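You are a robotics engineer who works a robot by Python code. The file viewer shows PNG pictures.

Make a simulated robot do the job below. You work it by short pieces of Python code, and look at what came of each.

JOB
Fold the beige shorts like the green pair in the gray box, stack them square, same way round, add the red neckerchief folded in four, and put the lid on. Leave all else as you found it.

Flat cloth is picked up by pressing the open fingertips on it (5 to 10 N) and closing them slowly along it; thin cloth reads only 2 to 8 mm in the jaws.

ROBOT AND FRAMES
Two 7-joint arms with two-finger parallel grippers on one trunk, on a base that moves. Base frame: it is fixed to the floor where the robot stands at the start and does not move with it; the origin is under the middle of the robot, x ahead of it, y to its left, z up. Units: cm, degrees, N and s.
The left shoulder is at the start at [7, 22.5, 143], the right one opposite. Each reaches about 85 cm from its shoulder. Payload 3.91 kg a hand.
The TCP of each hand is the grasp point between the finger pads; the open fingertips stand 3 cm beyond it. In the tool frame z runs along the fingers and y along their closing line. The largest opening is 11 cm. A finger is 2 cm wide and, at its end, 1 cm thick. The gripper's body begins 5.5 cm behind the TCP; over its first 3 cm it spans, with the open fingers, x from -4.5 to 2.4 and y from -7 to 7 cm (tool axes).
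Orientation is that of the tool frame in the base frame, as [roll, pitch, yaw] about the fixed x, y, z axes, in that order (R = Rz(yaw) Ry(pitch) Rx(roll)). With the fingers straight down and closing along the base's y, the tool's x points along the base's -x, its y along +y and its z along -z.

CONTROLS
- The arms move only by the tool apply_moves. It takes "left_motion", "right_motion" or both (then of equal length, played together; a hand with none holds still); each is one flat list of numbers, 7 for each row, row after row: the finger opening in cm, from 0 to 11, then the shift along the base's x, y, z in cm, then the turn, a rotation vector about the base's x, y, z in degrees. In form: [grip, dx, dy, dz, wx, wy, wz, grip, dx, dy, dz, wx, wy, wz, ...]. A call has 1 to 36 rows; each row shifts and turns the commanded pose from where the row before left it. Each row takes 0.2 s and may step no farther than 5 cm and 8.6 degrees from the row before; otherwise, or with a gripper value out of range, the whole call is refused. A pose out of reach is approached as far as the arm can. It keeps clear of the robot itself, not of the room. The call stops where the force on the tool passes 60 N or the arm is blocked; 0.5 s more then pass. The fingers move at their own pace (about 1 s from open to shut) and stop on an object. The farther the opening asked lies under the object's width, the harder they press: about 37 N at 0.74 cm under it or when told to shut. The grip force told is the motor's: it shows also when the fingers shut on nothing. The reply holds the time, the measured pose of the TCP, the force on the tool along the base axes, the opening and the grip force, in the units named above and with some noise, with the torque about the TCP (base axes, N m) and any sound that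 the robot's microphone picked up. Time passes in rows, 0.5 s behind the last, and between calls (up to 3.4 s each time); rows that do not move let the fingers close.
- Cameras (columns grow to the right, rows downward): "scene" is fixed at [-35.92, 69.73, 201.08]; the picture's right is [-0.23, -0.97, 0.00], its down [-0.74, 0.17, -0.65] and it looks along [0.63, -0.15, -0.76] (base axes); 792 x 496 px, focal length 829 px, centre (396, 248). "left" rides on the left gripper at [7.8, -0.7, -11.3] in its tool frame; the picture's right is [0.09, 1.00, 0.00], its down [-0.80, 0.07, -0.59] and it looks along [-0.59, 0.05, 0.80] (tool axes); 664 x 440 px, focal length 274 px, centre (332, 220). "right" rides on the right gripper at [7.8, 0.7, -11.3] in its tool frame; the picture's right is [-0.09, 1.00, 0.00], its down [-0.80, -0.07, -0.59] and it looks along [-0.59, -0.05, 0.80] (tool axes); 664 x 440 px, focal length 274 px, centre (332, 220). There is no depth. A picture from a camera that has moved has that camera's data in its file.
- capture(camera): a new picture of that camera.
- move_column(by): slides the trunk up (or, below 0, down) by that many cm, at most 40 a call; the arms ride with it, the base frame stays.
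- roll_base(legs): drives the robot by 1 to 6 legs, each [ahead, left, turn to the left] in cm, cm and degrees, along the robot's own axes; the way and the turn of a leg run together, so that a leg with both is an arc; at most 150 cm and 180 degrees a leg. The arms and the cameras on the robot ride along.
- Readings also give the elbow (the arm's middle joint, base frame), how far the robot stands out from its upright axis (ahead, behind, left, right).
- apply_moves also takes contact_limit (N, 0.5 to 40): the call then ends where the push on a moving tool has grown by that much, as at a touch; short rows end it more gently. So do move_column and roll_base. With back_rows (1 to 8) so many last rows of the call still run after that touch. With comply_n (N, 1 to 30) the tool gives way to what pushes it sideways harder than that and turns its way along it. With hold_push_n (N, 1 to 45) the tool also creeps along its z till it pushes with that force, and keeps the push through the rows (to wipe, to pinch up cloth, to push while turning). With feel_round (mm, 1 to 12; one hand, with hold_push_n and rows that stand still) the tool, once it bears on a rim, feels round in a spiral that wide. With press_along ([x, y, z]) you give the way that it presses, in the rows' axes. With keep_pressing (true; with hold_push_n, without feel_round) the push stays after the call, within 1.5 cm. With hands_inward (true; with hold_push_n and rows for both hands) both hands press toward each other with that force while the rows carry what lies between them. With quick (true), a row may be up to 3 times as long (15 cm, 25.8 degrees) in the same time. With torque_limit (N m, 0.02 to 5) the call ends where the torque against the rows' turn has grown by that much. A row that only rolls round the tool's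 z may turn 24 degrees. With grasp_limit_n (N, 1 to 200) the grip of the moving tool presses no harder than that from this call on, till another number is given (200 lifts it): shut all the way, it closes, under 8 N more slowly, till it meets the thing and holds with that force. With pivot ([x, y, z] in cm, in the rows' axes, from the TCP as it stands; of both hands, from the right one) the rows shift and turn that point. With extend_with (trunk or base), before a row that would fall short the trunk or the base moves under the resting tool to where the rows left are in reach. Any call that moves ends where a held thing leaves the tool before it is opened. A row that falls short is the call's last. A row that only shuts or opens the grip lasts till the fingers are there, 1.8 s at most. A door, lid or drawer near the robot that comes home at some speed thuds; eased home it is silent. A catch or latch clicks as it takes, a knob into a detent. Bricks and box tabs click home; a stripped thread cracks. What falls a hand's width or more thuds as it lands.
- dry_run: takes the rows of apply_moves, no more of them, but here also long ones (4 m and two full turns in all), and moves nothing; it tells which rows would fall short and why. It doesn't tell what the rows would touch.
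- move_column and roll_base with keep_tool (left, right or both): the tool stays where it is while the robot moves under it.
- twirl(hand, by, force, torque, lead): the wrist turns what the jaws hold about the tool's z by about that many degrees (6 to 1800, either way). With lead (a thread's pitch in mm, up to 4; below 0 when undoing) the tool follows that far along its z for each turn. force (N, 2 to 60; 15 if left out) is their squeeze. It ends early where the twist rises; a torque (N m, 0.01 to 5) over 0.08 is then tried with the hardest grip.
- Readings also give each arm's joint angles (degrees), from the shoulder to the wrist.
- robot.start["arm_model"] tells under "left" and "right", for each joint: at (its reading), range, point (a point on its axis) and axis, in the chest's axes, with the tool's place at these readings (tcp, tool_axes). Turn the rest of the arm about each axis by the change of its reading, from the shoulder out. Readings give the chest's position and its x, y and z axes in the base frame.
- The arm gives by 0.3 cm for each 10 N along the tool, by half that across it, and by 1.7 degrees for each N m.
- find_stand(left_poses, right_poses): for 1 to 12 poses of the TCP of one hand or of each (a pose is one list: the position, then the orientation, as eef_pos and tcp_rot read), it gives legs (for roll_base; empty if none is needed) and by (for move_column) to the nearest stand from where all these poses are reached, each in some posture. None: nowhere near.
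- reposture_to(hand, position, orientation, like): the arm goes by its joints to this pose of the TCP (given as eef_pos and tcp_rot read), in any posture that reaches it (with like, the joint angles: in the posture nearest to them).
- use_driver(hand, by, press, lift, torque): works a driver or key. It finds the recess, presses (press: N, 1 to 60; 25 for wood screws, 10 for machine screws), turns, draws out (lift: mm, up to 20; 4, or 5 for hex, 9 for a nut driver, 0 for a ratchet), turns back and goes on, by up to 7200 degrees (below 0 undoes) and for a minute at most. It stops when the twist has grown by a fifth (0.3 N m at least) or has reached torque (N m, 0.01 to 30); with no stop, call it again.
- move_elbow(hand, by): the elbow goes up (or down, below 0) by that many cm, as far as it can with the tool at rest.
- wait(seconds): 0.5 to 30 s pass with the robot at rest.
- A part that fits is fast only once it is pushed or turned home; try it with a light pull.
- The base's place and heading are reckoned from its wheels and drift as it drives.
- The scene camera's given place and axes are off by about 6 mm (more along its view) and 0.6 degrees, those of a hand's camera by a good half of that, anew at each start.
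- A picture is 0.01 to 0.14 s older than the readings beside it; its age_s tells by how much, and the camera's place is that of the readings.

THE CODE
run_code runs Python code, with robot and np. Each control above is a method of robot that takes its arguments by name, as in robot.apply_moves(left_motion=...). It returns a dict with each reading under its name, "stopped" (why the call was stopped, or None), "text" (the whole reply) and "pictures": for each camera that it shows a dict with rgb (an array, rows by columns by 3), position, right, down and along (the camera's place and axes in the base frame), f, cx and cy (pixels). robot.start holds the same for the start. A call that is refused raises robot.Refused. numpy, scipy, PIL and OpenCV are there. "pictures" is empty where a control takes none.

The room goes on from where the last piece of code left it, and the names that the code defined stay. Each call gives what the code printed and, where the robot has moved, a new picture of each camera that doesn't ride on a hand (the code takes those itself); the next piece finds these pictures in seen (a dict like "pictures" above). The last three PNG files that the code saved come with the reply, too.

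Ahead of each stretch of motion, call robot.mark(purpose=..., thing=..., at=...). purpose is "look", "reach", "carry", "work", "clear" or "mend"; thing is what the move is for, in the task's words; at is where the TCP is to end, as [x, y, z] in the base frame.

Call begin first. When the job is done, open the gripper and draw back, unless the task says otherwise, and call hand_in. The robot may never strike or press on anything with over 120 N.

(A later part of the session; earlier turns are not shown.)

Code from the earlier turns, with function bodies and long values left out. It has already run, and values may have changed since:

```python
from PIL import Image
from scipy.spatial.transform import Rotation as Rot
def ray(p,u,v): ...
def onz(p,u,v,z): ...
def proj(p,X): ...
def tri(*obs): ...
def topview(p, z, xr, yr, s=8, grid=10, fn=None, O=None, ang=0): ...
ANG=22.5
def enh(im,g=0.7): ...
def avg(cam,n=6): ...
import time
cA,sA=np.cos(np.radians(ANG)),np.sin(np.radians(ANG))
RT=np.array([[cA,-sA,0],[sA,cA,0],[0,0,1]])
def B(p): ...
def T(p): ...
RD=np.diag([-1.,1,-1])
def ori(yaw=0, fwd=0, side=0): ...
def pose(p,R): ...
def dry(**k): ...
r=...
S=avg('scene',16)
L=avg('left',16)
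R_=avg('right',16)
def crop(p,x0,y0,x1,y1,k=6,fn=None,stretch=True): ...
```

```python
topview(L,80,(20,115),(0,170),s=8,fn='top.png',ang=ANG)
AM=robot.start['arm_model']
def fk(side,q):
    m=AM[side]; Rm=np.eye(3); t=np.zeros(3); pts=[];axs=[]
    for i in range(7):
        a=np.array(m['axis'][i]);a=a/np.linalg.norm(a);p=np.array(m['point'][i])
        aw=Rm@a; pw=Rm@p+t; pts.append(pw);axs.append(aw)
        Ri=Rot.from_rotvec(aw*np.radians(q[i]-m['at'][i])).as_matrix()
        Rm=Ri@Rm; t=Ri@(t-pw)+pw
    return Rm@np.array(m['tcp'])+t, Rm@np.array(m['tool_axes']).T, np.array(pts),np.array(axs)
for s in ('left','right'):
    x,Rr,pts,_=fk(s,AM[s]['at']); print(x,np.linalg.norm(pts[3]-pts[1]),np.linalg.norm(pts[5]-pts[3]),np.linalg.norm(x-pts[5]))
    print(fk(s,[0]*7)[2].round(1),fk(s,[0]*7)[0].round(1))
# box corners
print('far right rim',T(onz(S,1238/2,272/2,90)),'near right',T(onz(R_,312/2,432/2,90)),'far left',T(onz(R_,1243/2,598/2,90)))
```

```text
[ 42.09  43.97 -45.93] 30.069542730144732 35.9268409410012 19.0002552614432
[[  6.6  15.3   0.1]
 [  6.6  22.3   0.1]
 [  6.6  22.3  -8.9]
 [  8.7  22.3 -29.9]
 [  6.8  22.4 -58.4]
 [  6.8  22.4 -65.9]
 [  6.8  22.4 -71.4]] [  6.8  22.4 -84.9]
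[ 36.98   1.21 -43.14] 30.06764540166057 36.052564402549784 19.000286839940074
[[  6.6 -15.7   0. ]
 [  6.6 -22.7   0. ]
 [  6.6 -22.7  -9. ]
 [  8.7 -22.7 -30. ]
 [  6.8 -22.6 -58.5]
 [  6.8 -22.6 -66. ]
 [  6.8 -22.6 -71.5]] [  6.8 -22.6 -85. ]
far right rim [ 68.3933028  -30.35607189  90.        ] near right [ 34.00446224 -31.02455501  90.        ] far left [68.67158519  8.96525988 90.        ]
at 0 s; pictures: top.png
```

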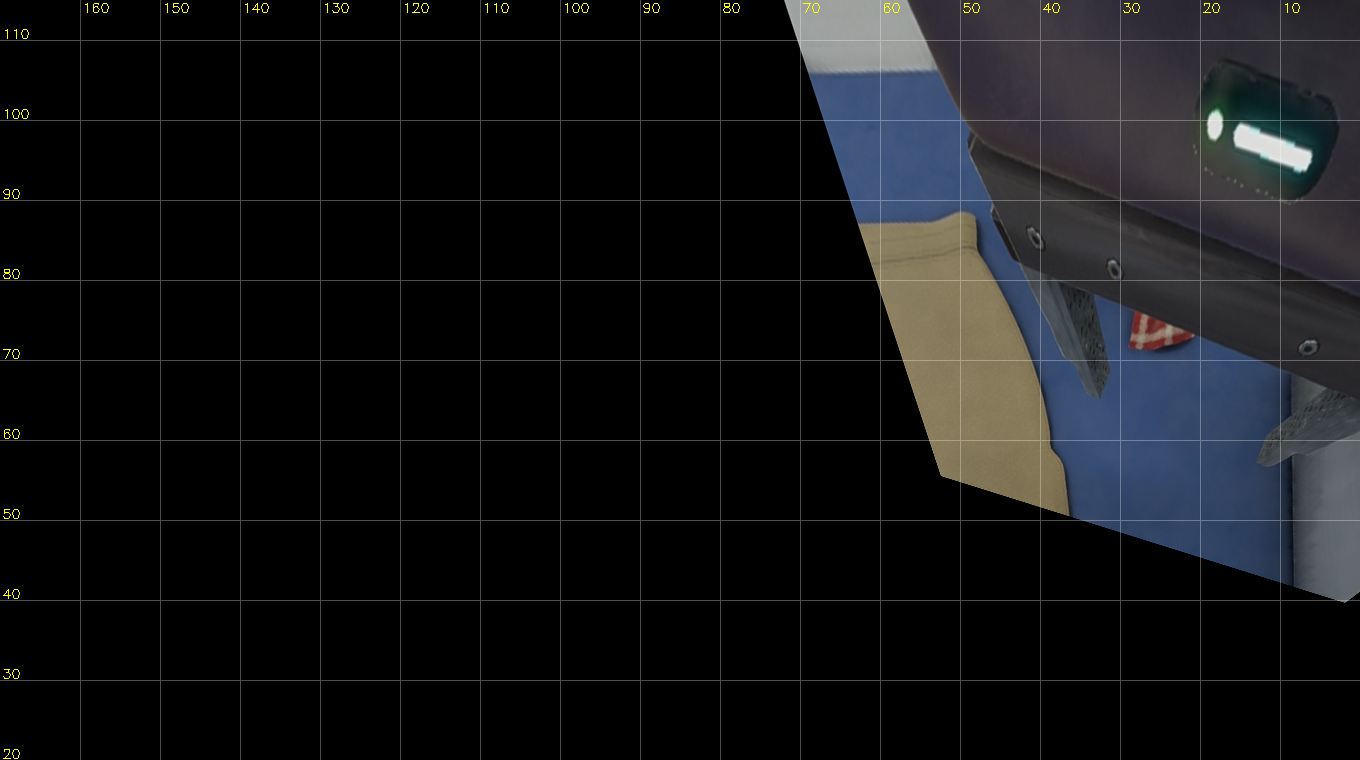

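```python
CH0=np.array(robot.start['chest position']); H0=-0.2
def Rz(a): return Rot.from_euler('z',a,degrees=True).as_matrix()
def slerp(Ra,Rb,t): return Rot.from_rotvec(Rot.from_matrix(Rb@Ra.T).as_rotvec()*t).as_matrix()@Ra
def emu(stand,p,R,cur=(0.09,0.21,-0.2,143.0)):
    # stand: (u,v,heading in table frame, chest z) -> equivalent base-frame pose at the current stand
    u,v,h,z=stand
    M=Rz(cur[2])@Rz(h).T
    return M@(np.asarray(p,float)-[u,v,z])+[cur[0],cur[1],cur[3]], M@R
def cur_pose(r,side): return np.array(r[side+'_eef_pos']),Rot.from_euler('xyz',r[side+'_tcp_rot'],degrees=True).as_matrix()
def rows_from(p0,R0,seq,g=5):
    rows=[]
    for p,R in seq:
        rows.append([g,*(p-p0),*Rot.from_matrix(R@R0.T).as_rotvec(degrees=True)]); p0,R0=p,R
    return rows
def try_emu(stand,Ls=None,Rs=None,st=None,cur=(0.09,0.21,-0.2,143.0)):
    st=st or robot.start; k={}
    for side,seq in (('left',Ls),('right',Rs)):
        if seq is not None: k[side+'_motion']=rows_from(*cur_pose(st,side),[emu(stand,p,R,cur) for p,R in seq])
    return dry(**k)['text']
def tip2tcp(tip,R): return np.asarray(tip,float)-3*R[:,2]
def fold1(fwdL=25,yawR=0,sideEnd=25,n=6):
    Ls=[];Rs=[]
    for t in np.linspace(0,1,n+1):
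        c=np.cos(np.pi*t); h=(1-abs(c)**1.4)
        Rl=ori(0,fwdL,sideEnd*t*0); Rr=ori(yawR,0,sideEnd*t)
        Ls.append((tip2tcp((85.5,67.3+17*c,80.3+16*h),Rl),Rl))
        Rs.append((tip2tcp((43,67.3+28.5*c,80.3+27*h),Rr),Rr))
    up=lambda a:(a[0]+[0,0,10],a[1])
    return [up(Ls[0])]+Ls,[up(Rs[0])]+Rs
for stand in [(14,78,-25,128),(18,70,-20,130),(18,62,-10,130),(20,70,-30,135),(20,60,0,130),(20,65,-20,135)]:
    for f in (25,40):
        t=try_emu(stand,*fold1(f)); print(stand,f,t[:420],'\n')
```

```text
(14, 78, -25, 128) 25 left hand would fall short: row 7, 8 (row 7: the arm is stretched; short by 2.4 cm and 0.0 degrees; the last pose is in reach with the trunk moved by -15.0 cm; with extend_with the robot looks for a place from which the rows are in reach)
right hand would fall short: row 1, 2, 3, 4, 5, 6, 7, 8 (row 1: the arm would meet the robot's body; short by 20.5 cm and 15.0 degrees; another posture of the arm reaches the last p 

(14, 78, -25, 128) 40 left hand would fall short: row 6, 8 (row 6: the arm would meet the other arm; short by 0.5 cm and 0.0 degrees; the last pose is in reach with the trunk moved by -10.0 cm; with extend_with the robot looks for a place from which the rows are in reach)
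right hand would fall short: row 1, 2, 3, 4, 5, 6, 7, 8 (row 1: the arm would meet the robot's body; short by 20.5 cm and 15.0 degrees; another posture of the arm reache 

(18, 70, -20, 130) 25 left hand would fall short: row 6 (row 6: the arm would meet the other arm; short by 9.6 cm and 0.0 degrees; another posture of the arm reaches the last pose; with extend_with the robot looks for a place from which the rows are in reach)
right hand would fall short: row 1, 2, 3, 4, 5, 6, 7, 8 (row 1: the arm would meet the robot's body; short by 24.6 cm and 12.0 degrees; another posture of the arm reaches the last po 

(18, 70, -20, 130) 40 left hand would fall short: row 5 (row 5: the arm would meet the other arm; short by 9.7 cm and 0.0 degrees; another posture of the arm reaches the last pose; with extend_with the robot looks for a place from which the rows are in reach)
right hand would fall short: row 1, 2, 3, 4, 5, 6, 7, 8 (row 1: the arm would meet the robot's body; short by 24.6 cm and 12.0 degrees; another posture of the arm reaches the last po 

(18, 62, -10, 130) 25 left hand would fall short: row 5 (row 5: the arm would meet the other arm; short by 4.5 cm and 0.0 degrees; another posture of the arm reaches the last pose; with extend_with the robot looks for a place from which the rows are in reach)
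right hand would fall short: row 1, 2, 3, 4, 5, 6, 7, 8 (row 1: the arm would meet the robot's body; short by 29.8 cm and 8.0 degrees; another posture of the arm reaches the last pos 

(18, 62, -10, 130) 40 left hand would fall short: row 5 (row 5: the arm would meet the other arm; short by 7.1 cm and 0.0 degrees; another posture of the arm reaches the last pose; with extend_with the robot looks for a place from which the rows are in reach)
right hand would fall short: row 1, 2, 3, 4, 5, 6, 7, 8 (row 1: the arm would meet the robot's body; short by 29.8 cm and 8.0 degrees; another posture of the arm reaches the last pos 

(20, 70, -30, 135) 25 right hand would fall short: row 1, 2, 3, 4, 5, 6, 7, 8 (row 1: the arm would meet the robot's body; short by 25.5 cm and 18.0 degrees; another posture of the arm reaches the last pose; with extend_with the robot looks for a place from which the rows are in reach) 

(20, 70, -30, 135) 40 left hand would fall short: row 4 (row 4: the arm would meet the other arm; short by 3.7 cm and 0.0 degrees; another posture of the arm reaches the last pose; with extend_with the robot looks for a place from which the rows are in reach)
right hand would fall short: row 1, 2, 3, 4, 5, 6 (row 1: the arm would meet the robot's body; short by 25.5 cm and 18.0 degrees; another posture of the arm reaches the last pose; wi 

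(20, 60, 0, 130) 25 left hand would fall short: row 4 (row 4: the arm would meet the other arm; short by 1.3 cm and 0.0 degrees; the last pose is in reach with the trunk moved by -15.0 cm; with extend_with the robot looks for a place from which the rows are in reach)
right hand would fall short: row 1, 2, 3, 4, 5, 6, 7 (row 1: the arm would meet the robot's body; short by 27.5 cm and 0.0 degrees; another posture of the arm reaches the l 

(20, 60, 0, 130) 40 left hand would fall short: row 4 (row 4: the arm would meet the other arm; short by 6.0 cm and 0.0 degrees; the last pose is in reach with the trunk moved by -10.0 cm; with extend_with the robot looks for a place from which the rows are in reach)
right hand would fall short: row 1, 2, 3, 4, 5, 6, 7 (row 1: the arm would meet the robot's body; short by 27.5 cm and 0.0 degrees; another posture of the arm reaches the l 

(20, 65, -20, 135) 25 left hand would fall short: row 6 (row 6: the arm would meet the other arm; short by 6.9 cm and 0.0 degrees; another posture of the arm reaches the last pose; with extend_with the robot looks for a place from which the rows are in reach)
right hand would fall short: row 1, 2, 3, 4, 5, 6 (row 1: the arm would meet the robot's body; short by 28.8 cm and 13.0 degrees; another posture of the arm reaches the last pose; wi 

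(20, 65, -20, 135) 40 left hand would fall short: row 5 (row 5: the arm would meet the other arm; short by 7.1 cm and 0.0 degrees; another posture of the arm reaches the last pose; with extend_with the robot looks for a place from which the rows are in reach)
right hand would fall short: row 1, 2, 3, 4, 5, 6 (row 1: the arm would meet the robot's body; short by 28.8 cm and 13.0 degrees; another posture of the arm reaches the last pose; wi
at 0 s; pictures: scene
```

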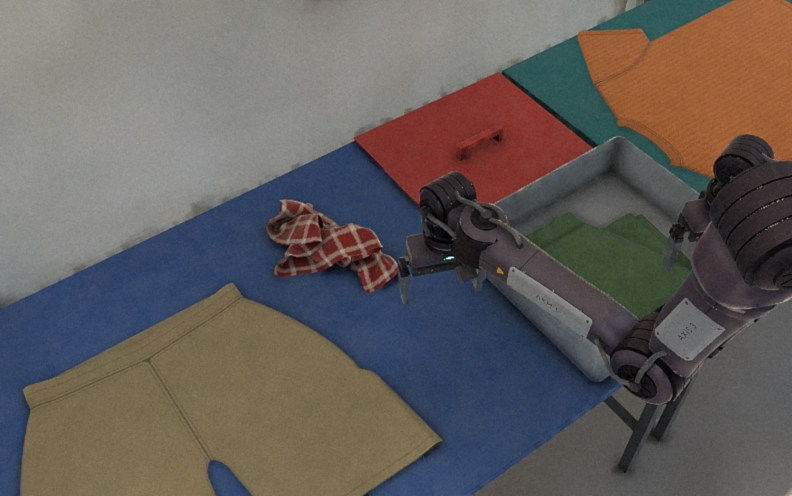

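```python
import re,itertools
def fold1b(fwd=25,sideL=0,fwdL=0,n=8):
    Ls=[];Rs=[]
    for t in np.linspace(0,1,n+1):
        c=np.cos(np.pi*t); h=(1-abs(c)**1.4)
        Rr=ori(0,fwd,0); Rl=ori(0,fwdL,sideL*t)
        Rs.append((tip2tcp((85.5,67.3+17*c,80.3+16*h),Rr),Rr))
        Ls.append((tip2tcp((43,67.3+28.5*c,80.3+27*h),Rl),Rl))
    up=lambda a:(a[0]+[0,0,10],a[1])
    return [up(Ls[0])]+Ls,[up(Rs[0])]+Rs
def short(t):
    return ' | '.join(f'{m[0][0]} {m[1]}: {m[2]} {m[3]}' for m in re.findall(r"(\w+) hand would fall short: row ([\d, ]+) \(row \d+: ([^;]*); short by ([\d.]+)",t)) or t[:80]
t0=time.time()
for stand in [(20,55,20,130),(20,50,30,130),(20,45,30,125),(20,50,20,138),(20,40,40,130),(16,50,30,125),(20,55,40,130),(20,60,10,138),(20,45,45,125)]:
    for f in (25,45):
        print(stand,f,short(try_emu(stand,*fold1b(f))))
print(time.time()-t0)
```

```text
(20, 55, 20, 130) 25 l 4, 5, 6, 7, 8, 9, 10: the arm would meet the robot's body 6.1 | r 1, 2, 3, 4: the arm would meet the robot's body 2.4
(20, 55, 20, 130) 45 l 4, 5, 6, 7, 8, 9, 10: the arm would meet the robot's body 6.1 | r 2, 3: the arm would meet the robot's body 9.0
(20, 50, 30, 130) 25 l 4, 5, 6, 7, 8, 9, 10: the arm would meet the robot's body 3.7 | r 1, 2, 3: the arm is stretched 0.5
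(20, 50, 30, 130) 45 l 4, 5, 6, 7, 8, 9, 10: the arm would meet the robot's body 3.7 | r 2, 3: the arm would meet the robot's body 6.6
(20, 45, 30, 125) 25 l 1, 4, 5, 6, 7, 8, 9, 10: joint 6 at its end (1 is at the shoulder) 3.7 | r 1, 2, 3, 4: the arm would meet the robot's body 5.3
(20, 45, 30, 125) 45 l 1, 4, 5, 6, 7, 8, 9, 10: joint 6 at its end (1 is at the shoulder) 3.7 | r 1, 2, 3, 4: the arm would meet the robot's body 2.1
(20, 50, 20, 138) 25 l 5, 6, 7, 8, 9, 10: the arm would meet the robot's body 10.0 | r 1, 2, 3, 4, 5: the arm would meet the robot's body 12.0
(20, 50, 20, 138) 45 l 5, 6, 7, 8, 9, 10: the arm would meet the robot's body 10.0 | r 1, 2, 3, 4, 5: the arm would meet the robot's body 8.8
(20, 40, 40, 130) 25 l 5, 6, 7, 8, 9, 10: the arm would meet the robot's body 12.2 | r 1, 2, 3, 4: the arm is stretched 5.7
(20, 40, 40, 130) 45 l 5, 6, 7, 8, 9, 10: the arm would meet the robot's body 12.2 | r 1, 2, 3, 4: the arm is stretched 3.4
(16, 50, 30, 125) 25 l 1, 4, 5, 6, 7, 8, 9, 10: the arm would meet the robot's body 6.3 | r 1, 2, 3, 4: the arm is stretched 2.2
(16, 50, 30, 125) 45 l 1, 4, 5, 6, 7, 8, 9, 10: the arm would meet the robot's body 6.4 | r 2, 3: the arm would meet the robot's body 6.6
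(20, 55, 40, 130) 25 l 1, 4, 5, 6, 7, 8, 9, 10: the arm would meet the robot's body 2.3
(20, 55, 40, 130) 45 l 1, 4, 5, 6, 7, 8, 9, 10: the arm would meet the robot's body 2.3
(20, 60, 10, 138) 25 l 2, 5, 6, 7, 8, 9, 10: the arm would meet the robot's body 3.6 | r 1, 2, 3, 4, 5: the arm would meet the robot's body 9.8
(20, 60, 10, 138) 45 l 2, 5, 6, 7, 8, 9, 10: the arm would meet the robot's body 3.6 | r 1, 2, 3, 4: the arm would meet the robot's body 4.5
(20, 45, 45, 125) 25 l 1, 4, 5, 6, 7, 8, 9, 10: joint 6 at its end (1 is at the shoulder) 4.5
(20, 45, 45, 125) 45 l 1, 4, 5, 6, 7, 8, 9, 10: joint 6 at its end (1 is at the shoulder) 4.5
9.691047191619873
at 0 s; pictures: scene
```

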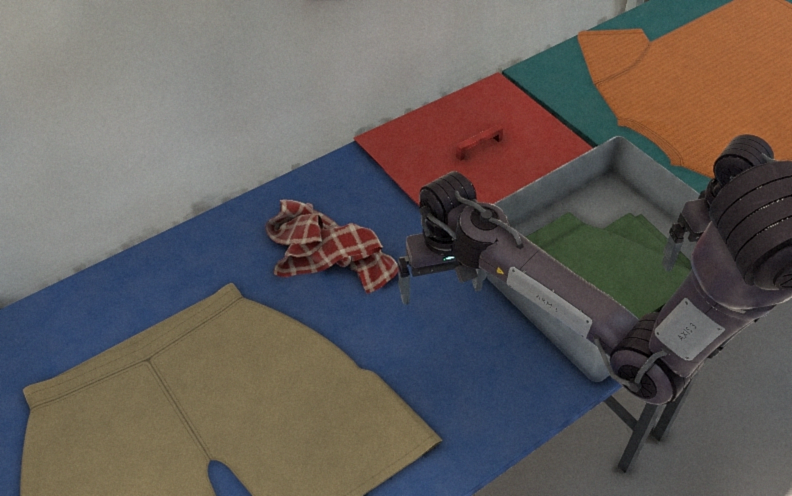

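```python
p0,R0=cur_pose(robot.start,'right')
pl,Rl0=cur_pose(robot.start,'left')
def probe(z,Rr,y=0,x0=45):
    seq=[(np.array([x0,y,z],float),Rr)]+[(np.array([x,y,z],float),Rr) for x in np.arange(x0-2,-4,-2)]
    t=dry(right_motion=rows_from(p0,R0,seq,g=0))['text']
    m=re.search(r"\(row (\d+): ([^;]*); short by ([\d.]+)",t)
    if not m: return t
    i=int(m[1])-1; return seq[i][0][0]+float(m[3]),m[2]
Rside=Rot.from_euler('x',90,degrees=True).as_matrix()@RD  # fingers to +y, camera toward robot
Rside2=Rot.from_euler('y',180,degrees=True).as_matrix()@Rside  # camera away
for z in (90,100,105,110,115,120,125,130,140,150,160,170):
    print(z,probe(z,Rside,y=5),probe(z,Rot.from_euler('y',90,degrees=True).as_matrix()@Rside,y=5))
```

```text
90 (np.float64(56.2), "the arm would meet the robot's body") (np.float64(56.6), "the arm would meet the robot's body")
100 (np.float64(52.3), "the arm would meet the robot's body") (np.float64(52.6), "the arm would meet the robot's body")
105 (np.float64(53.6), "the arm would meet the robot's body") (np.float64(54.1), "the arm would meet the robot's body")
110 (np.float64(56.6), "the arm would meet the robot's body") (np.float64(57.2), "the arm would meet the robot's body")
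115 (np.float64(60.3), "the arm would meet the robot's body") (np.float64(61.0), "the arm would meet the robot's body")
120 (np.float64(64.5), "the arm would meet the robot's body") (np.float64(65.2), "the arm would meet the robot's body")
125 (np.float64(68.6), "the arm would meet the robot's body") (np.float64(69.6), "the arm would meet the robot's body")
130 (np.float64(73.0), "the arm would meet the robot's body") (np.float64(74.0), "the arm would meet the robot's body")
140 (np.float64(81.7), "the arm would meet the robot's body") (np.float64(83.0), "the arm would meet the robot's body")
150 (np.float64(90.7), "the arm would meet the robot's body") (np.float64(92.2), "the arm would meet the robot's body")
160 (np.float64(99.8), "the arm would meet the robot's body") (np.float64(101.4), "the arm would meet the robot's body")
170 (np.float64(108.3), "the arm would meet the robot's body") (np.float64(108.6), 'joint 6 at its end (1 is at the shoulder)')
at 0 s; pictures: scene
```

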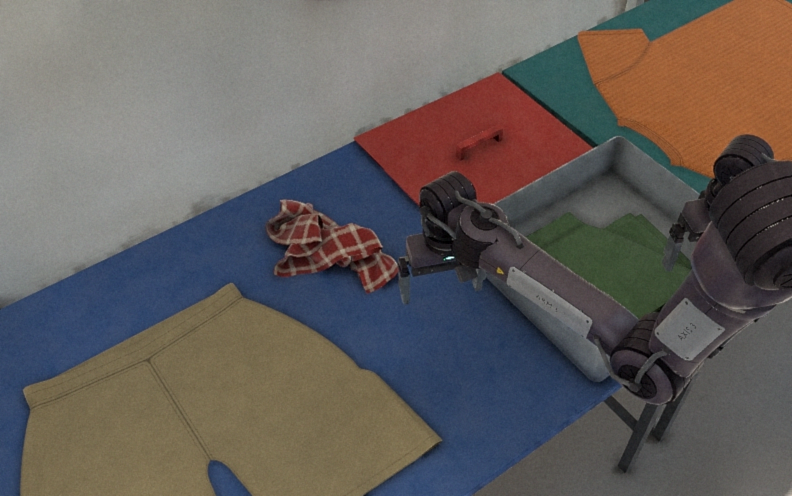

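```python
def probe2(wz,Rr,y=0,x0=40,via=None):
    # wrist positions
    f=lambda w:(np.array(w,float)+19*Rr[:,2],Rr)
    seq=[f([42,-25,wz])]+[f([x0,y,wz])]+[f([x,y,wz]) for x in np.arange(x0-2,-4,-2)]
    t=dry(right_motion=rows_from(p0,R0,seq,g=0))['text']
    m=re.search(r"\(row (\d+): ([^;]*); short by ([\d.]+)",t)
    if not m: return t
    i=int(m[1])-1; return i,round(float((seq[i][0]-19*Rr[:,2])[0]+float(m[3])),1),m[2][:32]
for wz in (100,110,115,120,125,130,140,150,160):
    print(wz,probe2(wz,ori(0,40,0)),probe2(wz,ori(0,20,70)),probe2(wz,ori(0,40,0),y=15))
```

```text
100 (19, 5.8, "the arm would meet the robot's b") (0, 54.8, "the arm would meet the robot's b") (1, 47.5, "the arm would meet the robot's b")
110 (18, 6.9, "the arm would meet the robot's b") (0, 54.4, "the arm would meet the robot's b") (1, 41.0, "the arm would meet the robot's b")
115 (22, -0.5, 'joint 6 at its end (1 is at the ') (0, 56.1, "the arm would meet the robot's b") (15, 12.5, "the arm would meet the robot's b")
120 (18, 6.9, "the arm would meet the robot's b") (0, 58.7, "the arm would meet the robot's b") (16, 10.8, "the arm would meet the robot's b")
125 (12, 19.0, "the arm would meet the robot's b") (0, 61.7, "the arm would meet the robot's b") (12, 18.6, "the arm would meet the robot's b")
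130 (12, 18.6, "the arm would meet the robot's b") (0, 65.1, "the arm would meet the robot's b") (12, 19.0, "the arm would meet the robot's b")
140 (0, 57.8, "the arm would meet the robot's b") (0, 72.8, "the arm would meet the robot's b") (0, 57.8, "the arm would meet the robot's b")
150 (0, 69.4, "the arm would meet the robot's b") (0, 80.5, "the arm would meet the robot's b") (0, 69.4, "the arm would meet the robot's b")
160 (0, 80.2, "the arm would meet the robot's b") (0, 89.1, "the arm would meet the robot's b") (0, 80.2, "the arm would meet the robot's b")
at 0 s; pictures: scene
```

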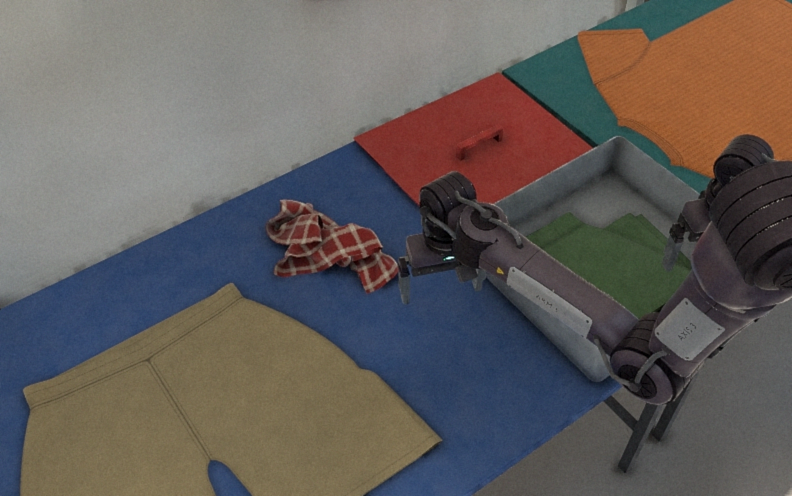

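```python
def ik(side,q,p,R,it=30,bias=None,kb=0.0):
    q=np.array(q,float); rg=np.array(AM[side]['range'])
    for _ in range(it):
        x,Rr,pts,ax=fk(side,q)
        e=np.r_[p-x,Rot.from_matrix(R@Rr.T).as_rotvec()*25]
        J=np.vstack([np.cross(ax,x-pts).T,ax.T*25])
        Jp=J.T@np.linalg.inv(J@J.T+0.5*np.eye(6))
        dq=Jp@e
        if bias is not None: dq+=(np.eye(7)-Jp@J)@np.radians(bias-q)*kb
        m=np.abs(dq).max(); 
        if m>0.3: dq*=0.3/m
        q=np.clip(q+np.degrees(dq),rg[:,0],rg[:,1])
        if np.linalg.norm(e)<0.01 and bias is None: break
    x,Rr,pts,ax=fk(side,q)
    return q,np.linalg.norm(p-x),np.degrees(Rot.from_matrix(R@Rr.T).magnitude()),pts
q=AM['right']['at']; Rr=ori(0,40,0); pt=np.array([42,-25,140.])+19*Rr[:,2]
for t in np.linspace(0,1,11):
    q,e,a,pts=ik('right',q,p0+(pt-p0)*t-CH0,slerp(R0,Rr,t)); print(round(t,1),q.round(0),round(e,1),pts[3].round(0),pts[5].round(0))
print(dry(right_motion=rows_from(p0,R0,[(p0+(pt-p0)*t,slerp(R0,Rr,t)) for t in np.linspace(0.1,1,10)]))['text'])
print(dry(right_motion=rows_from(p0,R0,[(p0+np.array([3*i,0,0]),R0) for i in range(1,11)]))['text'])
print(dry(right_motion=rows_from(p0,R0,[(p0+np.array([0,-3*i,0]),R0) for i in range(1,11)]))['text'])
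print(dry(right_motion=rows_from(p0,R0,[(p0+np.array([0,3*i,0]),R0) for i in range(1,11)]))['text'])
print(dry(right_motion=rows_from(p0,R0,[(p0,slerp(R0,ori(0,60,0),t)) for t in np.linspace(0.1,1,10)]))['text'])
```

```text
0.0 [   2.   -1.  -38.  100.    0. -102.   38.] 0.0 [  9. -21. -30.] [ 37.   1. -24.]
0.1 [   2.    1.  -36.  105.   -1. -103.   36.] 0.0 [  9. -22. -30.] [ 37.  -1. -22.]
0.2 [   2.    4.  -33.  110.   -1. -104.   34.] 0.0 [  9. -23. -30.] [ 38.  -4. -19.]
0.3 [   2.    5.  -29.  115.   -2. -104.   32.] 0.0 [ 10. -24. -30.] [ 38.  -7. -17.]
0.4 [   2.    6.  -25.  118.   -3. -104.   28.] 0.0 [ 10. -25. -30.] [ 39.  -9. -15.]
0.5 [   3.    6.  -20.  121.   -3. -103.   24.] 0.0 [ 10. -25. -30.] [ 39. -12. -13.]
0.6 [   4.    5.  -15.  123.   -3. -102.   19.] 0.0 [ 11. -25. -30.] [ 39. -15. -11.]
0.7 [   5.    3.  -10.  124.   -4. -102.   14.] 0.0 [ 11. -24. -30.] [ 40. -17.  -9.]
0.8 [   8.    1.   -4.  125.   -4. -101.    8.] 0.0 [ 13. -23. -29.] [ 40. -20.  -7.]
0.9 [  11.   -1.    1.  124.   -4. -100.    3.] 0.0 [ 14. -22. -29.] [ 41. -23.  -5.]
1.0 [ 15.  -4.   7. 123.  -4. -98.  -3.] 0.0 [ 16. -21. -28.] [ 42. -25.  -3.]
right hand would fall short: row 7, 8, 9, 10 (row 7: the arm would meet the robot's body; short by 3.0 cm and 3.0 degrees; another posture of the arm reaches the last pose; with extend_with the robot looks for a place from which the rows are in reach)
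right hand would fall short: row 3, 4, 5, 6, 7, 8, 9, 10 (row 3: the arm would meet the robot's body; short by 0.8 cm and 0.0 degrees; the last pose is in reach with the trunk moved by -15.0 cm; with extend_with the robot looks for a place from which the rows are in reach)
right hand would fall short: row 6, 7, 8, 9, 10 (row 6: the arm would meet the robot's body; short by 1.0 cm and 0.0 degrees; another posture of the arm reaches the last pose; with extend_with the robot looks for a place from which the rows are in reach)
right hand would fall short: row 3, 4, 5, 6, 7, 8, 9, 10 (row 3: the arm would meet the robot's body; short by 2.0 cm and 0.0 degrees; no clear posture reaches the last pose from here; it does with the base 0.0 cm ahead and 20.0 to the left; with extend_with the robot looks for a place from which the rows are in reach)
every row is in reach
at 0 s; pictures: scene
```

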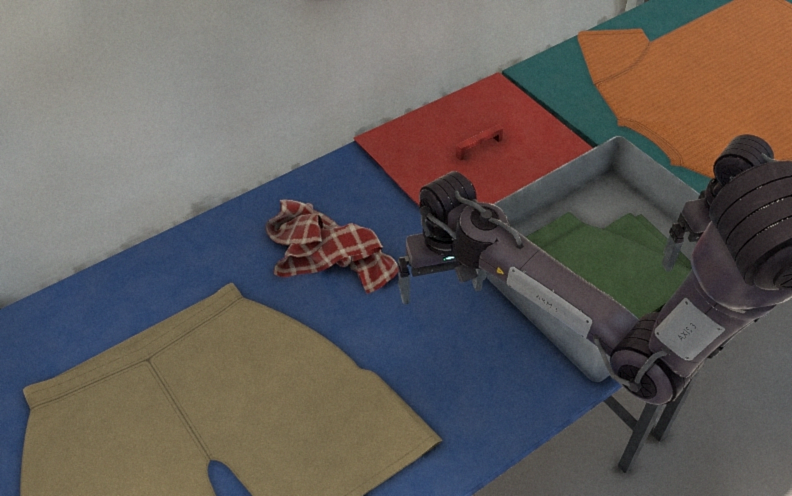

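```python
from scipy.optimize import least_squares
def fkf(side,q):
    m=AM[side]; Rm=np.eye(3); t=np.zeros(3); pts=[];axs=[]
    for i in range(7):
        a=np.array(m['axis'][i]);a=a/np.linalg.norm(a);p=np.array(m['point'][i])
        aw=Rm@a; pw=Rm@p+t; pts.append(pw);axs.append(aw)
        th=np.radians(q[i]-m['at'][i]); K=np.array([[0,-aw[2],aw[1]],[aw[2],0,-aw[0]],[-aw[1],aw[0],0]])
        Ri=np.eye(3)+np.sin(th)*K+(1-np.cos(th))*K@K
        Rm=Ri@Rm; t=Ri@(t-pw)+pw
    return Rm@np.array(m['tcp'])+t, Rm@np.array(m['tool_axes']).T, np.array(pts),np.array(axs)
fk=fkf
def swivel(side,pts):
    s,e,w=pts[1],pts[3],pts[5]; a=(w-s)/np.linalg.norm(w-s)
    d=np.array([0,0,-1.]);d-=a*(d@a);d/=np.linalg.norm(d); o=np.cross(a,d)*(1 if side=='left' else -1)
    return np.degrees(np.arctan2((e-s)@o,(e-s)@d))
def iks(side,p,R,sw,q0=None):
    rg=np.array(AM[side]['range']); sg=1 if side=='left' else -1
    best=None
    for q7 in ([q0[6]] if q0 is not None else [0,90,-90]):
        qq=np.array(q0,float) if q0 is not None else np.array([30,25,sg*40,70,0,-80,q7],float)
        def res(q):
            x,Rr,pts,_=fk(side,q)
            return np.r_[x-p,Rot.from_matrix(Rr@R.T).as_rotvec()*25,(swivel(side,pts)-sw)*0.02]
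        s=least_squares(res,np.clip(qq,rg[:,0]+1,rg[:,1]-1),bounds=(rg[:,0],rg[:,1]),x_scale=30,max_nfev=60)
        if best is None or s.cost<best.cost: best=s
        if s.cost<1e-4: break
    x,Rr,pts,_=fk(side,best.x)
    return best.x.round(0),round(float(np.linalg.norm(best.fun[:6])),2),round(swivel(side,pts)),pts
def rel(stand,p,R):
    u,v,h,z=stand; M=Rz(h).T
    return M@(np.asarray(p,float)-[u,v,z])-[0.3,0,0],M@R
print([swivel(s,fk(s,AM[s]['at'])[2]) for s in ('left','right')])
def show(stand,side,tip,R,sws=(20,40,60)):
    p,Rr=rel(stand,tip2tcp(tip,R),R)
    for sw in sws:
        q,e,s,pts=iks(side,p,Rr,sw); print(side[0],stand,np.round(tip,1),'rel',p.round(0),q,e,s,'elb',pts[3].round(0))
A=(19,58,38,128)
show(A,'right',(85.5,84.5,80),ori(0,20,0)); show(A,'left',(42.5,96.5,80),ori())
show(A,'right',(85.5,74,94),ori(0,20,10)); show(A,'left',(42.5,78,105),ori(0,0,25))
A2=(19,30,42,128)
show(A2,'right',(85.5,62,94),ori(0,20,20)); show(A2,'left',(42.5,58,105),ori(0,0,30))
show(A2,'right',(85.5,52,82),ori(0,20,30)); show(A2,'left',(42.5,41,82),ori(0,0,30))
```

```text
[np.float64(-1.2585700910303697), np.float64(0.13068883490521718)]
r (19, 58, 38, 128) [85.5 84.5 80. ] rel [ 68. -19. -45.] [ 41.   3. -23.  44.  -3. -71.  58.] 0.0 20 elb [ 28. -24. -21.]
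r (19, 58, 38, 128) [85.5 84.5 80. ] rel [ 68. -19. -45.] [ 47.   8. -32.  40. -29. -67.  87.] 0.0 40 elb [ 30. -26. -19.]
r (19, 58, 38, 128) [85.5 84.5 80. ] rel [ 68. -19. -45.] [ 54.   9. -44.  33. -43. -58. 105.] 0.0 60 elb [ 32. -26. -16.]
l (19, 58, 38, 128) [42.5 96.5 80. ] rel [ 42.  16. -45.] [  10.   14.  -38.   95.   76. -108.  -77.] 0.0 20 elb [ 13.  28. -29.]
l (19, 58, 38, 128) [42.5 96.5 80. ] rel [ 42.  16. -45.] [  14.   16.  -43.   93.   84. -111.  -81.] 0.03 25 elb [ 15.  29. -28.]
l (19, 58, 38, 128) [42.5 96.5 80. ] rel [ 42.  16. -45.] [  14.   16.  -43.   93.   84. -112.  -81.] 0.08 25 elb [ 15.  30. -28.]
r (19, 58, 38, 128) [85.5 74.  94. ] rel [ 61. -28. -31.] [ 26.   6.  -7.  88.  39. -93.   6.] 0.02 5 elb [ 21. -26. -26.]
r (19, 58, 38, 128) [85.5 74.  94. ] rel [ 61. -28. -31.] [ 26.   6.  -7.  88.  40. -93.   6.] 0.06 5 elb [ 21. -26. -26.]
r (19, 58, 38, 128) [85.5 74.  94. ] rel [ 61. -28. -31.] [ 26.   6.  -7.  88.  40. -93.   5.] 0.09 5 elb [ 21. -26. -26.]
l (19, 58, 38, 128) [ 42.5  78.  105. ] rel [ 30.   0. -20.] [  14.   22.  -60.  138.   -0. -115.   20.] 11.02 25 elb [ 15.  32. -27.]
l (19, 58, 38, 128) [ 42.5  78.  105. ] rel [ 30.   0. -20.] [  15.   22.  -60.  138.    0. -115.   20.] 11.02 25 elb [ 15.  32. -27.]
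l (19, 58, 38, 128) [ 42.5  78.  105. ] rel [ 30.   0. -20.] [  15.   22.  -61.  138.    1. -115.   20.] 11.02 26 elb [ 15.  32. -27.]
r (19, 30, 42, 128) [85.5 62.  94. ] rel [ 69. -21. -31.] [ 40.  10.  -7.  67. -46. -74.  96.] 0.0 20 elb [ 27. -28. -21.]
r (19, 30, 42, 128) [85.5 62.  94. ] rel [ 69. -21. -31.] [ 48.  18. -22.  63. -61. -62. 120.] 0.0 40 elb [ 29. -31. -18.]
r (19, 30, 42, 128) [85.5 62.  94. ] rel [ 69. -21. -31.] [ 57.  25. -42.  61. -65. -48. 136.] 0.0 60 elb [ 31. -34. -14.]
l (19, 30, 42, 128) [ 42.5  58.  105. ] rel [ 35.   4. -20.] [  19.   25.  -55.  135.   -0. -115.   10.] 9.08 31 elb [ 17.  33. -26.]
l (19, 30, 42, 128) [ 42.5  58.  105. ] rel [ 35.   4. -20.] [  19.   25.  -55.  135.    0. -115.   10.] 9.08 31 elb [ 17.  33. -26.]
l (19, 30, 42, 128) [ 42.5  58.  105. ] rel [ 35.   4. -20.] [  19.   25.  -55.  135.    1. -115.    9.] 9.09 32 elb [ 17.  34. -26.]
r (19, 30, 42, 128) [85.5 52.  82. ] rel [ 62. -29. -44.] [ 16.  16.   3.  76. -38. -51.  83.] 0.0 20 elb [ 17. -31. -27.]
r (19, 30, 42, 128) [85.5 52.  82. ] rel [ 62. -29. -44.] [ 20.  28. -13.  76. -41. -42. 102.] 0.0 40 elb [ 17. -36. -24.]
r (19, 30, 42, 128) [85.5 52.  82. ] rel [ 62. -29. -44.] [ 27.  40. -33.  76. -40. -33. 120.] 0.0 60 elb [ 19. -41. -20.]
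l (19, 30, 42, 128) [42.5 41.  82. ] rel [ 24.  -9. -43.] [  21.    1.  -89.   95.   -1. -115.   44.] 0.66 26 elb [ 17.  21. -28.]
l (19, 30, 42, 128) [42.5 41.  82. ] rel [ 24.  -9. -43.] [  22.    1.  -91.   95.    2. -115.   43.] 0.66 27 elb [ 18.  21. -28.]
l (19, 30, 42, 128) [42.5 41.  82. ] rel [ 24.  -9. -43.] [  22.    1.  -92.   95.    5. -115.   41.] 0.67 28 elb [ 18.  21. -28.]
at 0 s; pictures: none, as the robot has not moved
```

```python
def track(side,q,p0,R0,p1,R1,n=10,ch=CH0):
    out=[]
    for t in np.linspace(0,1,n+1)[1:]:
        q,e,a,pts=ik(side,q,p0+(p1-p0)*t-ch,slerp(R0,R1,t)); out.append((q,e,a,pts))
    return out
for d in ([8.2,0,0],[0,-17,0],[0,7,0]):
    q,e,a,pts=track('right',AM['right']['at'],p0,R0,p0+d,R0)[-1]; print(d,q.round(0),e,pts[3].round(1),pts[4].round(1))
# boundaries by dry run in many directions
res=[]
for Rt,nm in ((R0,'down'),(ori(0,30,0),'f30'),(ori(0,30,-20),'f30 out20')):
  for dz in (0,-10):
    for ang in (-90,-60,-30,0,30,60,90):
        d=np.array([np.cos(np.radians(ang)),np.sin(np.radians(ang)),0])
        s0=p0+[0,-2,dz]
        seq=[(s0,Rt)]+[(s0+d*3*i,Rt) for i in range(1,15)]
        t=dry(right_motion=rows_from(p0,R0,seq))['text']
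        m=re.search(r"\(row (\d+): ([^;]*); short by ([\d.]+)",t)
        if m:
            dist=3*(int(m[1])-1)-float(m[3])
            q=track('right',AM['right']['at'],p0,R0,s0,Rt)[-1][0]
            q,e,a,pts=track('right',q,s0,Rt,s0+d*dist,Rt)[-1]
            print(nm,dz,ang,round(dist,1),m[2][:28],q.round(0),pts[3].round(1))
        else: print(nm,dz,ang,'ok')
```

```text
[8.2, 0, 0] [  13.   -8.  -31.   85.   -1. -100.   33.] 4.045290900478867e-08 [ 14.8 -17.5 -28.4] [ 39.1  -2.7 -25.6]
[0, -17, 0] [ -12.    2.  -11.  114.   -4. -102.   15.] 1.8215279911982865e-07 [  2.3 -23.2 -29.7] [ 30.  -17.6 -25.9]
[0, 7, 0] [   8.   -8.  -45.   90.    2. -101.   44.] 1.2583003047048855e-05 [ 12.1 -17.2 -29. ] [ 31.8   3.2 -25.8]
down 0 -90 15.0 the arm would meet the robot [ -12.    2.  -11.  114.   -4. -102.   15.] [  2.3 -23.2 -29.7]
down 0 -60 19.2 the arm would meet the robot [   5.   -2.   -6.   96.   -6. -102.   12.] [ 11.4 -21.6 -29.7]
down 0 -30 36.0 the arm is stretched [ 61.  -3.  -2.  12.   0. -74.   4.] [ 33.9 -20.9 -12.5]
down 0 0 10.5 the arm would meet the robot [ 15.  -8. -27.  82.  -2. -99.  30.] [ 16.  -17.6 -28.1]
down 0 30 7.4 the arm would meet the robot [  11.   -8.  -34.   86.   -0. -100.   35.] [ 14.1 -17.4 -28.6]
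down 0 60 7.1 the arm would meet the robot [  10.   -8.  -39.   88.    1. -100.   39.] [ 13.1 -17.4 -28.9]
down 0 90 9.0 the arm would meet the robot [   8.   -8.  -45.   90.    2. -101.   44.] [ 12.1 -17.2 -29. ]
down -10 -90 ok
down -10 -60 ok
down -10 -30 29.7 the arm is stretched [ 53.  -6.  -4.  10.   0. -63.   7.] [ 31.7 -19.5 -16.3]
down -10 0 21.5 the arm is stretched [ 52. -18. -15.   8.  -2. -62.  25.] [ 30.2 -12.9 -15.8]
down -10 30 9.0 the arm would meet the robot [ 15. -10. -33.  65.  -1. -83.  35.] [ 15.8 -16.4 -27.9]
down -10 60 7.0 the arm would meet the robot [ 10.  -8. -39.  72.   1. -84.  39.] [ 13.1 -17.3 -28.8]
down -10 90 8.6 the arm would meet the robot [  7.  -8. -45.  74.   3. -85.  42.] [ 11.8 -17.2 -29.1]
f30 0 -90 ok
f30 0 -60 ok
f30 0 -30 ok
f30 0 0 35.4 joint 4 at its end (1 is at  [ 59. -17. -27.   9.   0. -43.  32.] [ 32.  -13.  -12.8]
f30 0 30 28.0 the arm would meet the robot [ 44. -18. -53.  38.  -2. -61.  56.] [ 27.1 -11.6 -19. ]
f30 0 60 22.0 the arm would meet the robot [ 33. -13. -70.  62.   5. -76.  65.] [ 23.  -13.9 -23.6]
f30 0 90 20.0 the arm would meet the robot [ 30.  -9. -85.  77.  11. -86.  74.] [ 21.4 -16.1 -25.3]
f30 -10 -90 ok
f30 -10 -60 ok
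f30 -10 -30 39.1 the arm is stretched [ 52.  -2.  -5.   7.  -0. -29.   6.] [ 31.5 -21.6 -16.8]
f30 -10 0 29.4 the arm is stretched [ 49. -16. -38.   9.   0. -34.  41.] [ 29.3 -13.  -17.2]
f30 -10 30 21.1 the arm would meet the robot [ 33. -11. -61.  43.   4. -54.  59.] [ 23.5 -15.1 -23.7]
f30 -10 60 18.0 the arm would meet the robot [ 27. -11. -74.  53.  13. -63.  62.] [ 20.3 -15.  -25.6]
f30 -10 90 18.0 the arm would meet the robot [ 23. -10. -86.  62.  23. -70.  65.] [ 18.1 -15.5 -26.8]
f30 out20 0 -90 ok
f30 out20 0 -60 ok
f30 out20 0 -30 ok
f30 out20 0 0 32.1 the arm is stretched [ 59. -20. -56.  11.  -5. -56.  49.] [ 31.  -11.  -13.2]
f30 out20 0 30 21.8 the arm would meet the robot [ 44. -14. -69.  47.  -4. -81.  62.] [ 27.  -13.5 -20. ]
f30 out20 0 60 16.4 the arm would meet the robot [ 37. -12. -79.  64.  -1. -93.  69.] [ 24.5 -14.7 -22.8]
f30 out20 0 90 15.0 the arm would meet the robot [  33.  -10.  -87.   74.    1. -101.   76.] [ 22.7 -15.6 -24.3]
f30 out20 -10 -90 ok
f30 out20 -10 -60 ok
f30 out20 -10 -30 37.7 joint 4 at its end (1 is at  [ 51.  -3. -48.  10.   0. -38.  35.] [ 30.6 -19.4 -17.7]
f30 out20 -10 0 25.2 the arm would meet the robot [ 47. -16. -68.  17.  -3. -54.  59.] [ 27.8 -12.6 -18.7]
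f30 out20 -10 30 16.4 the arm would meet the robot [ 37. -12. -78.  43.   2. -72.  66.] [ 24.3 -14.6 -22.9]
f30 out20 -10 60 12.5 the arm would meet the robot [ 32. -10. -86.  55.   6. -82.  70.] [ 22.4 -15.7 -24.6]
f30 out20 -10 90 12.0 the arm would meet the robot [ 30.  -9. -93.  62.   9. -88.  74.] [ 21.1 -16.2 -25.5]
at 0 s; pictures: scene
```

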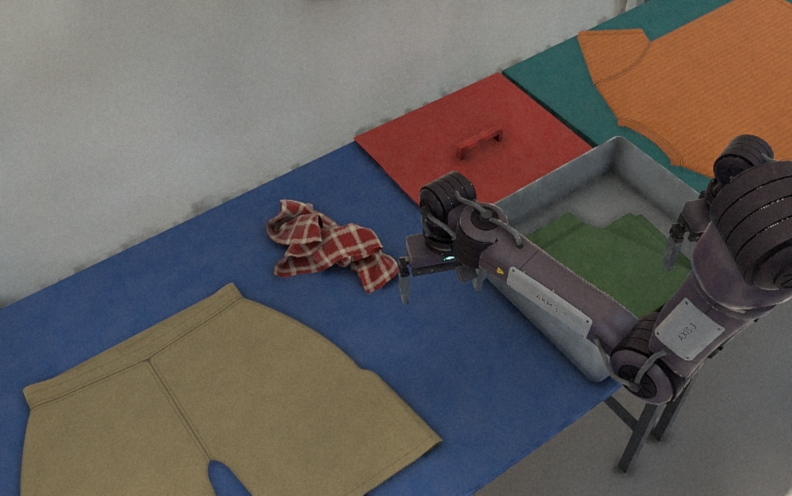

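```python
def segd(a,b,c,d):
    s=np.linspace(0,1,7)[:,None]; P_=a+(b-a)*s; Q=c+(d-c)*s
    return np.linalg.norm(P_[:,None]-Q[None],axis=-1).min()
def boxd(P_,lo,hi): return np.linalg.norm(np.maximum(np.maximum(np.array(lo)-P_,P_-np.array(hi)),0),axis=-1).min()
def margins(side,q,pts,e,a):
    m={}
    m['q2']=q[1]-np.interp(q[0],[-30,-12,0,12,25,35,50,90],[10,3,-5,-8,-10,-12.5,-16,-20])
    m['q4']=min(q[3]-22,142-q[3]); m['q5']=80-abs(q[4]); m['q6']=113-abs(q[5]); m['q7']=168-abs(q[6])
    s=np.linspace(0,1,6)[:,None]
    m['chest']=(boxd(pts[4]+(pts[5]-pts[4])*s,[-20,-15,-17],[13,15,15])-7)*2
    m['err']=10-(e+a)*10 if e+a>0.3 else 20
    return m
def simpath(side,q,seq,step=5):
    # seq of chest-frame poses
    out=[]; x,Rr,_,_=fk(side,q)
    for p,R in seq:
        n=max(1,int(np.ceil(max(np.linalg.norm(p-x)/step,np.degrees(Rot.from_matrix(R@Rr.T).magnitude())/12))))
        for t in np.linspace(0,1,n+1)[1:]:
            q,e,a,pts=ik(side,q,x+(p-x)*t,slerp(Rr,R,t),it=8)
        x,Rr=p,R; out.append((q,pts,e,a))
    return out
def ev(side,items,verbose=False,q0=None):
    # items: (stand,tip,R)
    seq=[rel(st,tip2tcp(tp,R),R) for st,tp,R in items]
    q=q0 if q0 is not None else np.array([20,10,0,80,0,-70,0.])
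    o=simpath(side,q,seq); worst=[]
    for (q,pts,e,a),s in zip(o,seq):
        m=margins(side,q,pts,e,a); k=min(m,key=m.get); worst.append(m[k])
        if verbose: print(side[0],s[0].round(0),q.round(0),k,round(m[k],1),'elb',pts[3].round(0))
    return min(worst),o
def farP(t): c=np.cos(np.pi*t); return (85.5,67.3+17*c,80.3+15.5*(1-abs(c)**1.4))
def nearP(t): c=np.cos(np.pi*t); return (42.5,67.3+28.5*c,80.3+26*(1-abs(c)**1.4))
def opt_hand(side,Pf,stands,ts):
    best=(-1e9,None)
    for fwd in (0,20,40):
        for sm,se in ((0,0),(-40,-30),(40,30),(-60,0),(-30,0),(30,0),(60,30)):
            it=[(st,Pf(t),ori(0,fwd,np.interp(t,[0,0.4,0.6,1],[0,sm,sm,se]))) for st,t in zip(stands,ts)]
            w,_=ev(side,it)
            if w>best[0]: best=(round(w,1),fwd,sm,se)
    return best
t0=time.time()
ts=[0,0.25,0.42,0.58,0.75,1]
for A,Bs in [((16,60,35,132),(16,38,35,132)),((16,60,40,132),(16,38,40,132)),((14,58,45,130),(14,36,45,130)),((18,62,30,134),(18,40,30,134))]:
    sts=[A]*3+[Bs]*3
    print(A,Bs,opt_hand('right',farP,sts,ts),opt_hand('left',nearP,sts,ts),round(time.time()-t0))
for A,Bs in [((12,95,-35,132),(12,73,-35,132)),((8,90,-25,128),(8,68,-25,128))]:
    sts=[A]*3+[Bs]*3
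    print(A,Bs,opt_hand('left',farP,sts,ts),opt_hand('right',nearP,sts,ts),round(time.time()-t0))
```

```text
(16, 60, 35, 132) (16, 38, 35, 132) (np.float64(7.2), 40, 0, 0) (np.float64(-11.1), 20, 0, 0) 1
(16, 60, 40, 132) (16, 38, 40, 132) (np.float64(11.3), 40, 0, 0) (np.float64(-8.4), 20, 0, 0) 2
(14, 58, 45, 130) (14, 36, 45, 130) (np.float64(15.4), 40, 0, 0) (np.float64(-9.5), 20, 0, 0) 3
(18, 62, 30, 134) (18, 40, 30, 134) (np.float64(2.8), 40, 0, 0) (np.float64(-13.4), 20, 0, 0) 4
(12, 95, -35, 132) (12, 73, -35, 132) (np.float64(0.4), 40, -40, -30) (np.float64(2.4), 40, 60, 30) 6
(8, 90, -25, 128) (8, 68, -25, 128) (np.float64(-0.5), 40, -40, -30) (np.float64(4.4), 40, 60, 30) 7
at 0 s; pictures: none, as the robot has not moved
```

```python
rng=np.random.default_rng(0)
def cost(x,mode,verbose=False):
    u,v,h,z,d,dh,ff,fsm,fse,nf,nsm,nse,nfm=x
    A=(u,v,h,z);Bs=(u,v-d,h+dh,z); sts=[A]*3+[Bs]*3
    fs,ns=('right','left') if mode==0 else ('left','right')
    wf,of=ev(fs,[(st,farP(t),ori(0,ff,np.interp(t,[0,.4,.6,1],[0,fsm,fsm,fse]))) for st,t in zip(sts,ts)],verbose)
    wn,on=ev(ns,[(st,nearP(t),ori(0,nf+np.interp(t,[0,.4,.6,1],[0,nfm,nfm,0]),np.interp(t,[0,.4,.6,1],[0,nsm,nsm,nse]))) for st,t in zip(sts,ts)],verbose)
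    dd=min(min(segd(a[1][i],a[1][j],b[1][k],b[1][l]) for i,j in ((1,3),(3,5)) for k,l in ((1,3),(3,5))) for a,b in zip(of,on))
    if verbose: print('arm dist',dd)
    return min(wf,wn,(dd-13)*2)
def search(mode,lo,hi,x0,T_=40):
    lo,hi=np.array(lo,float),np.array(hi,float); x=np.clip(x0,lo,hi); c=cost(x,mode); t0=time.time()
    while time.time()-t0<T_:
        y=np.clip(x+rng.normal(size=len(x))*(hi-lo)*rng.choice([0.03,0.1,0.2])*(rng.random(len(x))<0.5),lo,hi); cy=cost(y,mode)
        if cy>c: x,c=y,cy
    return x.round(0),round(c,1)
lo=[5,30,10,120,20,0,0,-40,-30,0,-60,-30,0];hi=[20,75,60,143,24,0,40,40,30,30,60,30,20]
x0,c=search(0,lo,hi,[14,58,45,132,22,0,40,0,0,20,0,0,0],25);print(x0,c);cost(x0,0,True)
lo=[5,70,-60,120,20,0,0,-40,-30,0,-60,-30,0];hi=[20,100,0,143,24,0,40,40,30,30,60,30,20]
x1,c=search(1,lo,hi,[12,95,-35,132,22,0,40,-40,-30,30,60,30,0],25);print(x1,c);cost(x1,1,True)
```

```text
[ 15.  58.  49. 138.  22.   0.  40. -16. -15.  12.   7.  -5.   1.] 3.8
r [ 65. -34. -55.] [ 38.   2. -12.  23.  31. -34.  36.] q4 1.1 elb [ 27. -23. -22.]
r [ 61. -38. -49.] [ 27.   7. -17.  49.  45. -53.  17.] q2 17.5 elb [ 22. -26. -26.]
r [ 55. -42. -42.] [ 19.  20. -23.  73.  62. -70.  -0.] q5 18.2 elb [ 18. -32. -26.]
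r [ 66. -34. -42.] [ 42.   4. -29.  39.  54. -64.  12.] q4 16.9 elb [ 28. -24. -21.]
r [ 60. -39. -50.] [ 28.   9. -21.  48.  49. -56.  15.] q2 19.3 elb [ 22. -26. -25.]
r [ 56. -42. -55.] [ 22.  10. -15.  45.  41. -47.  21.] q2 19.3 elb [ 20. -27. -27.]
l [ 46.   5. -55.] [  4.  -2. -18.  78. -18. -72. -14.] q2 3.9 elb [ 11.  21. -30.]
l [ 39.  -1. -45.] [ -2.   4. -35. 103. -10. -86.  -4.] q2 7.4 elb [  7.  23. -30.]
l [ 29. -10. -33.] [   8.    2.  -62.  117.   -4. -108.   16.] q6 5.2 elb [ 12.  22. -30.]
l [ 35.  -5. -33.] [   4.    3.  -47.  118.   -5. -106.    3.] q6 7.0 elb [ 10.  22. -30.]
l [ 26. -13. -45.] [  5.   5. -69. 102.  -1. -88.  22.] chest 11.0 elb [ 10.  23. -30.]
l [ 20. -18. -55.] [  1.  -2. -73.  81.  -0. -70.  25.] q2 3.7 elb [  8.  20. -30.]
arm dist 16.03449422368476
[ 14.  96. -36. 134.  21.   0.  27.   9. -13.  30.  58.   8.  19.] 9.4
l [ 63.  32. -51.] [ 26.   4.  -4.  53.  20. -56.  20.] q2 14.5 elb [ 22.  24. -26.]
l [ 66.  28. -45.] [ 35.   3. -17.  50.  29. -67.  19.] q2 16.0 elb [ 26.  24. -23.]
l [ 71.  21. -38.] [ 52.  -3. -26.  35.  31. -73.  23.] q4 12.8 elb [ 31.  20. -17.]
l [ 64.  31. -38.] [ 32.  12. -22.  68.  39. -83.  10.] err 20 elb [ 24.  28. -24.]
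l [ 68.  25. -45.] [ 37.  -1. -11.  46.  30. -62.  17.] q2 12.1 elb [ 26.  21. -23.]
l [ 71.  22. -51.] [ 43.  -5.   3.  27.  15. -40.  27.] q4 5.3 elb [ 28.  20. -20.]
r [ 22.  16. -51.] [ -0.   5. -87.  90.  45. -57.   7.] q2 9.4 elb [  7. -23. -30.]
r [ 27.   8. -42.] [-20.  23. -38. 118. -28. -33.  51.] chest 14.8 elb [ -2. -33. -27.]
r [ 35.  -3. -30.] [-17.  33.  -9. 126. -55.  -4.  91.] q4 16.3 elb [  1. -39. -25.]
r [ 31.   2. -30.] [-21.  28. -18. 130. -49. -14.  85.] q4 12.2 elb [ -1. -36. -26.]
r [ 38.  -8. -42.] [ -8.  36. -17. 107. -54.  -9.  70.] err 20 elb [  5. -40. -25.]
r [ 43. -14. -51.] [  2.  36. -30.  96. -43. -33.  48.] err 20 elb [  9. -40. -25.]
arm dist 18.447263209062008
at 0 s; pictures: none, as the robot has not moved
```

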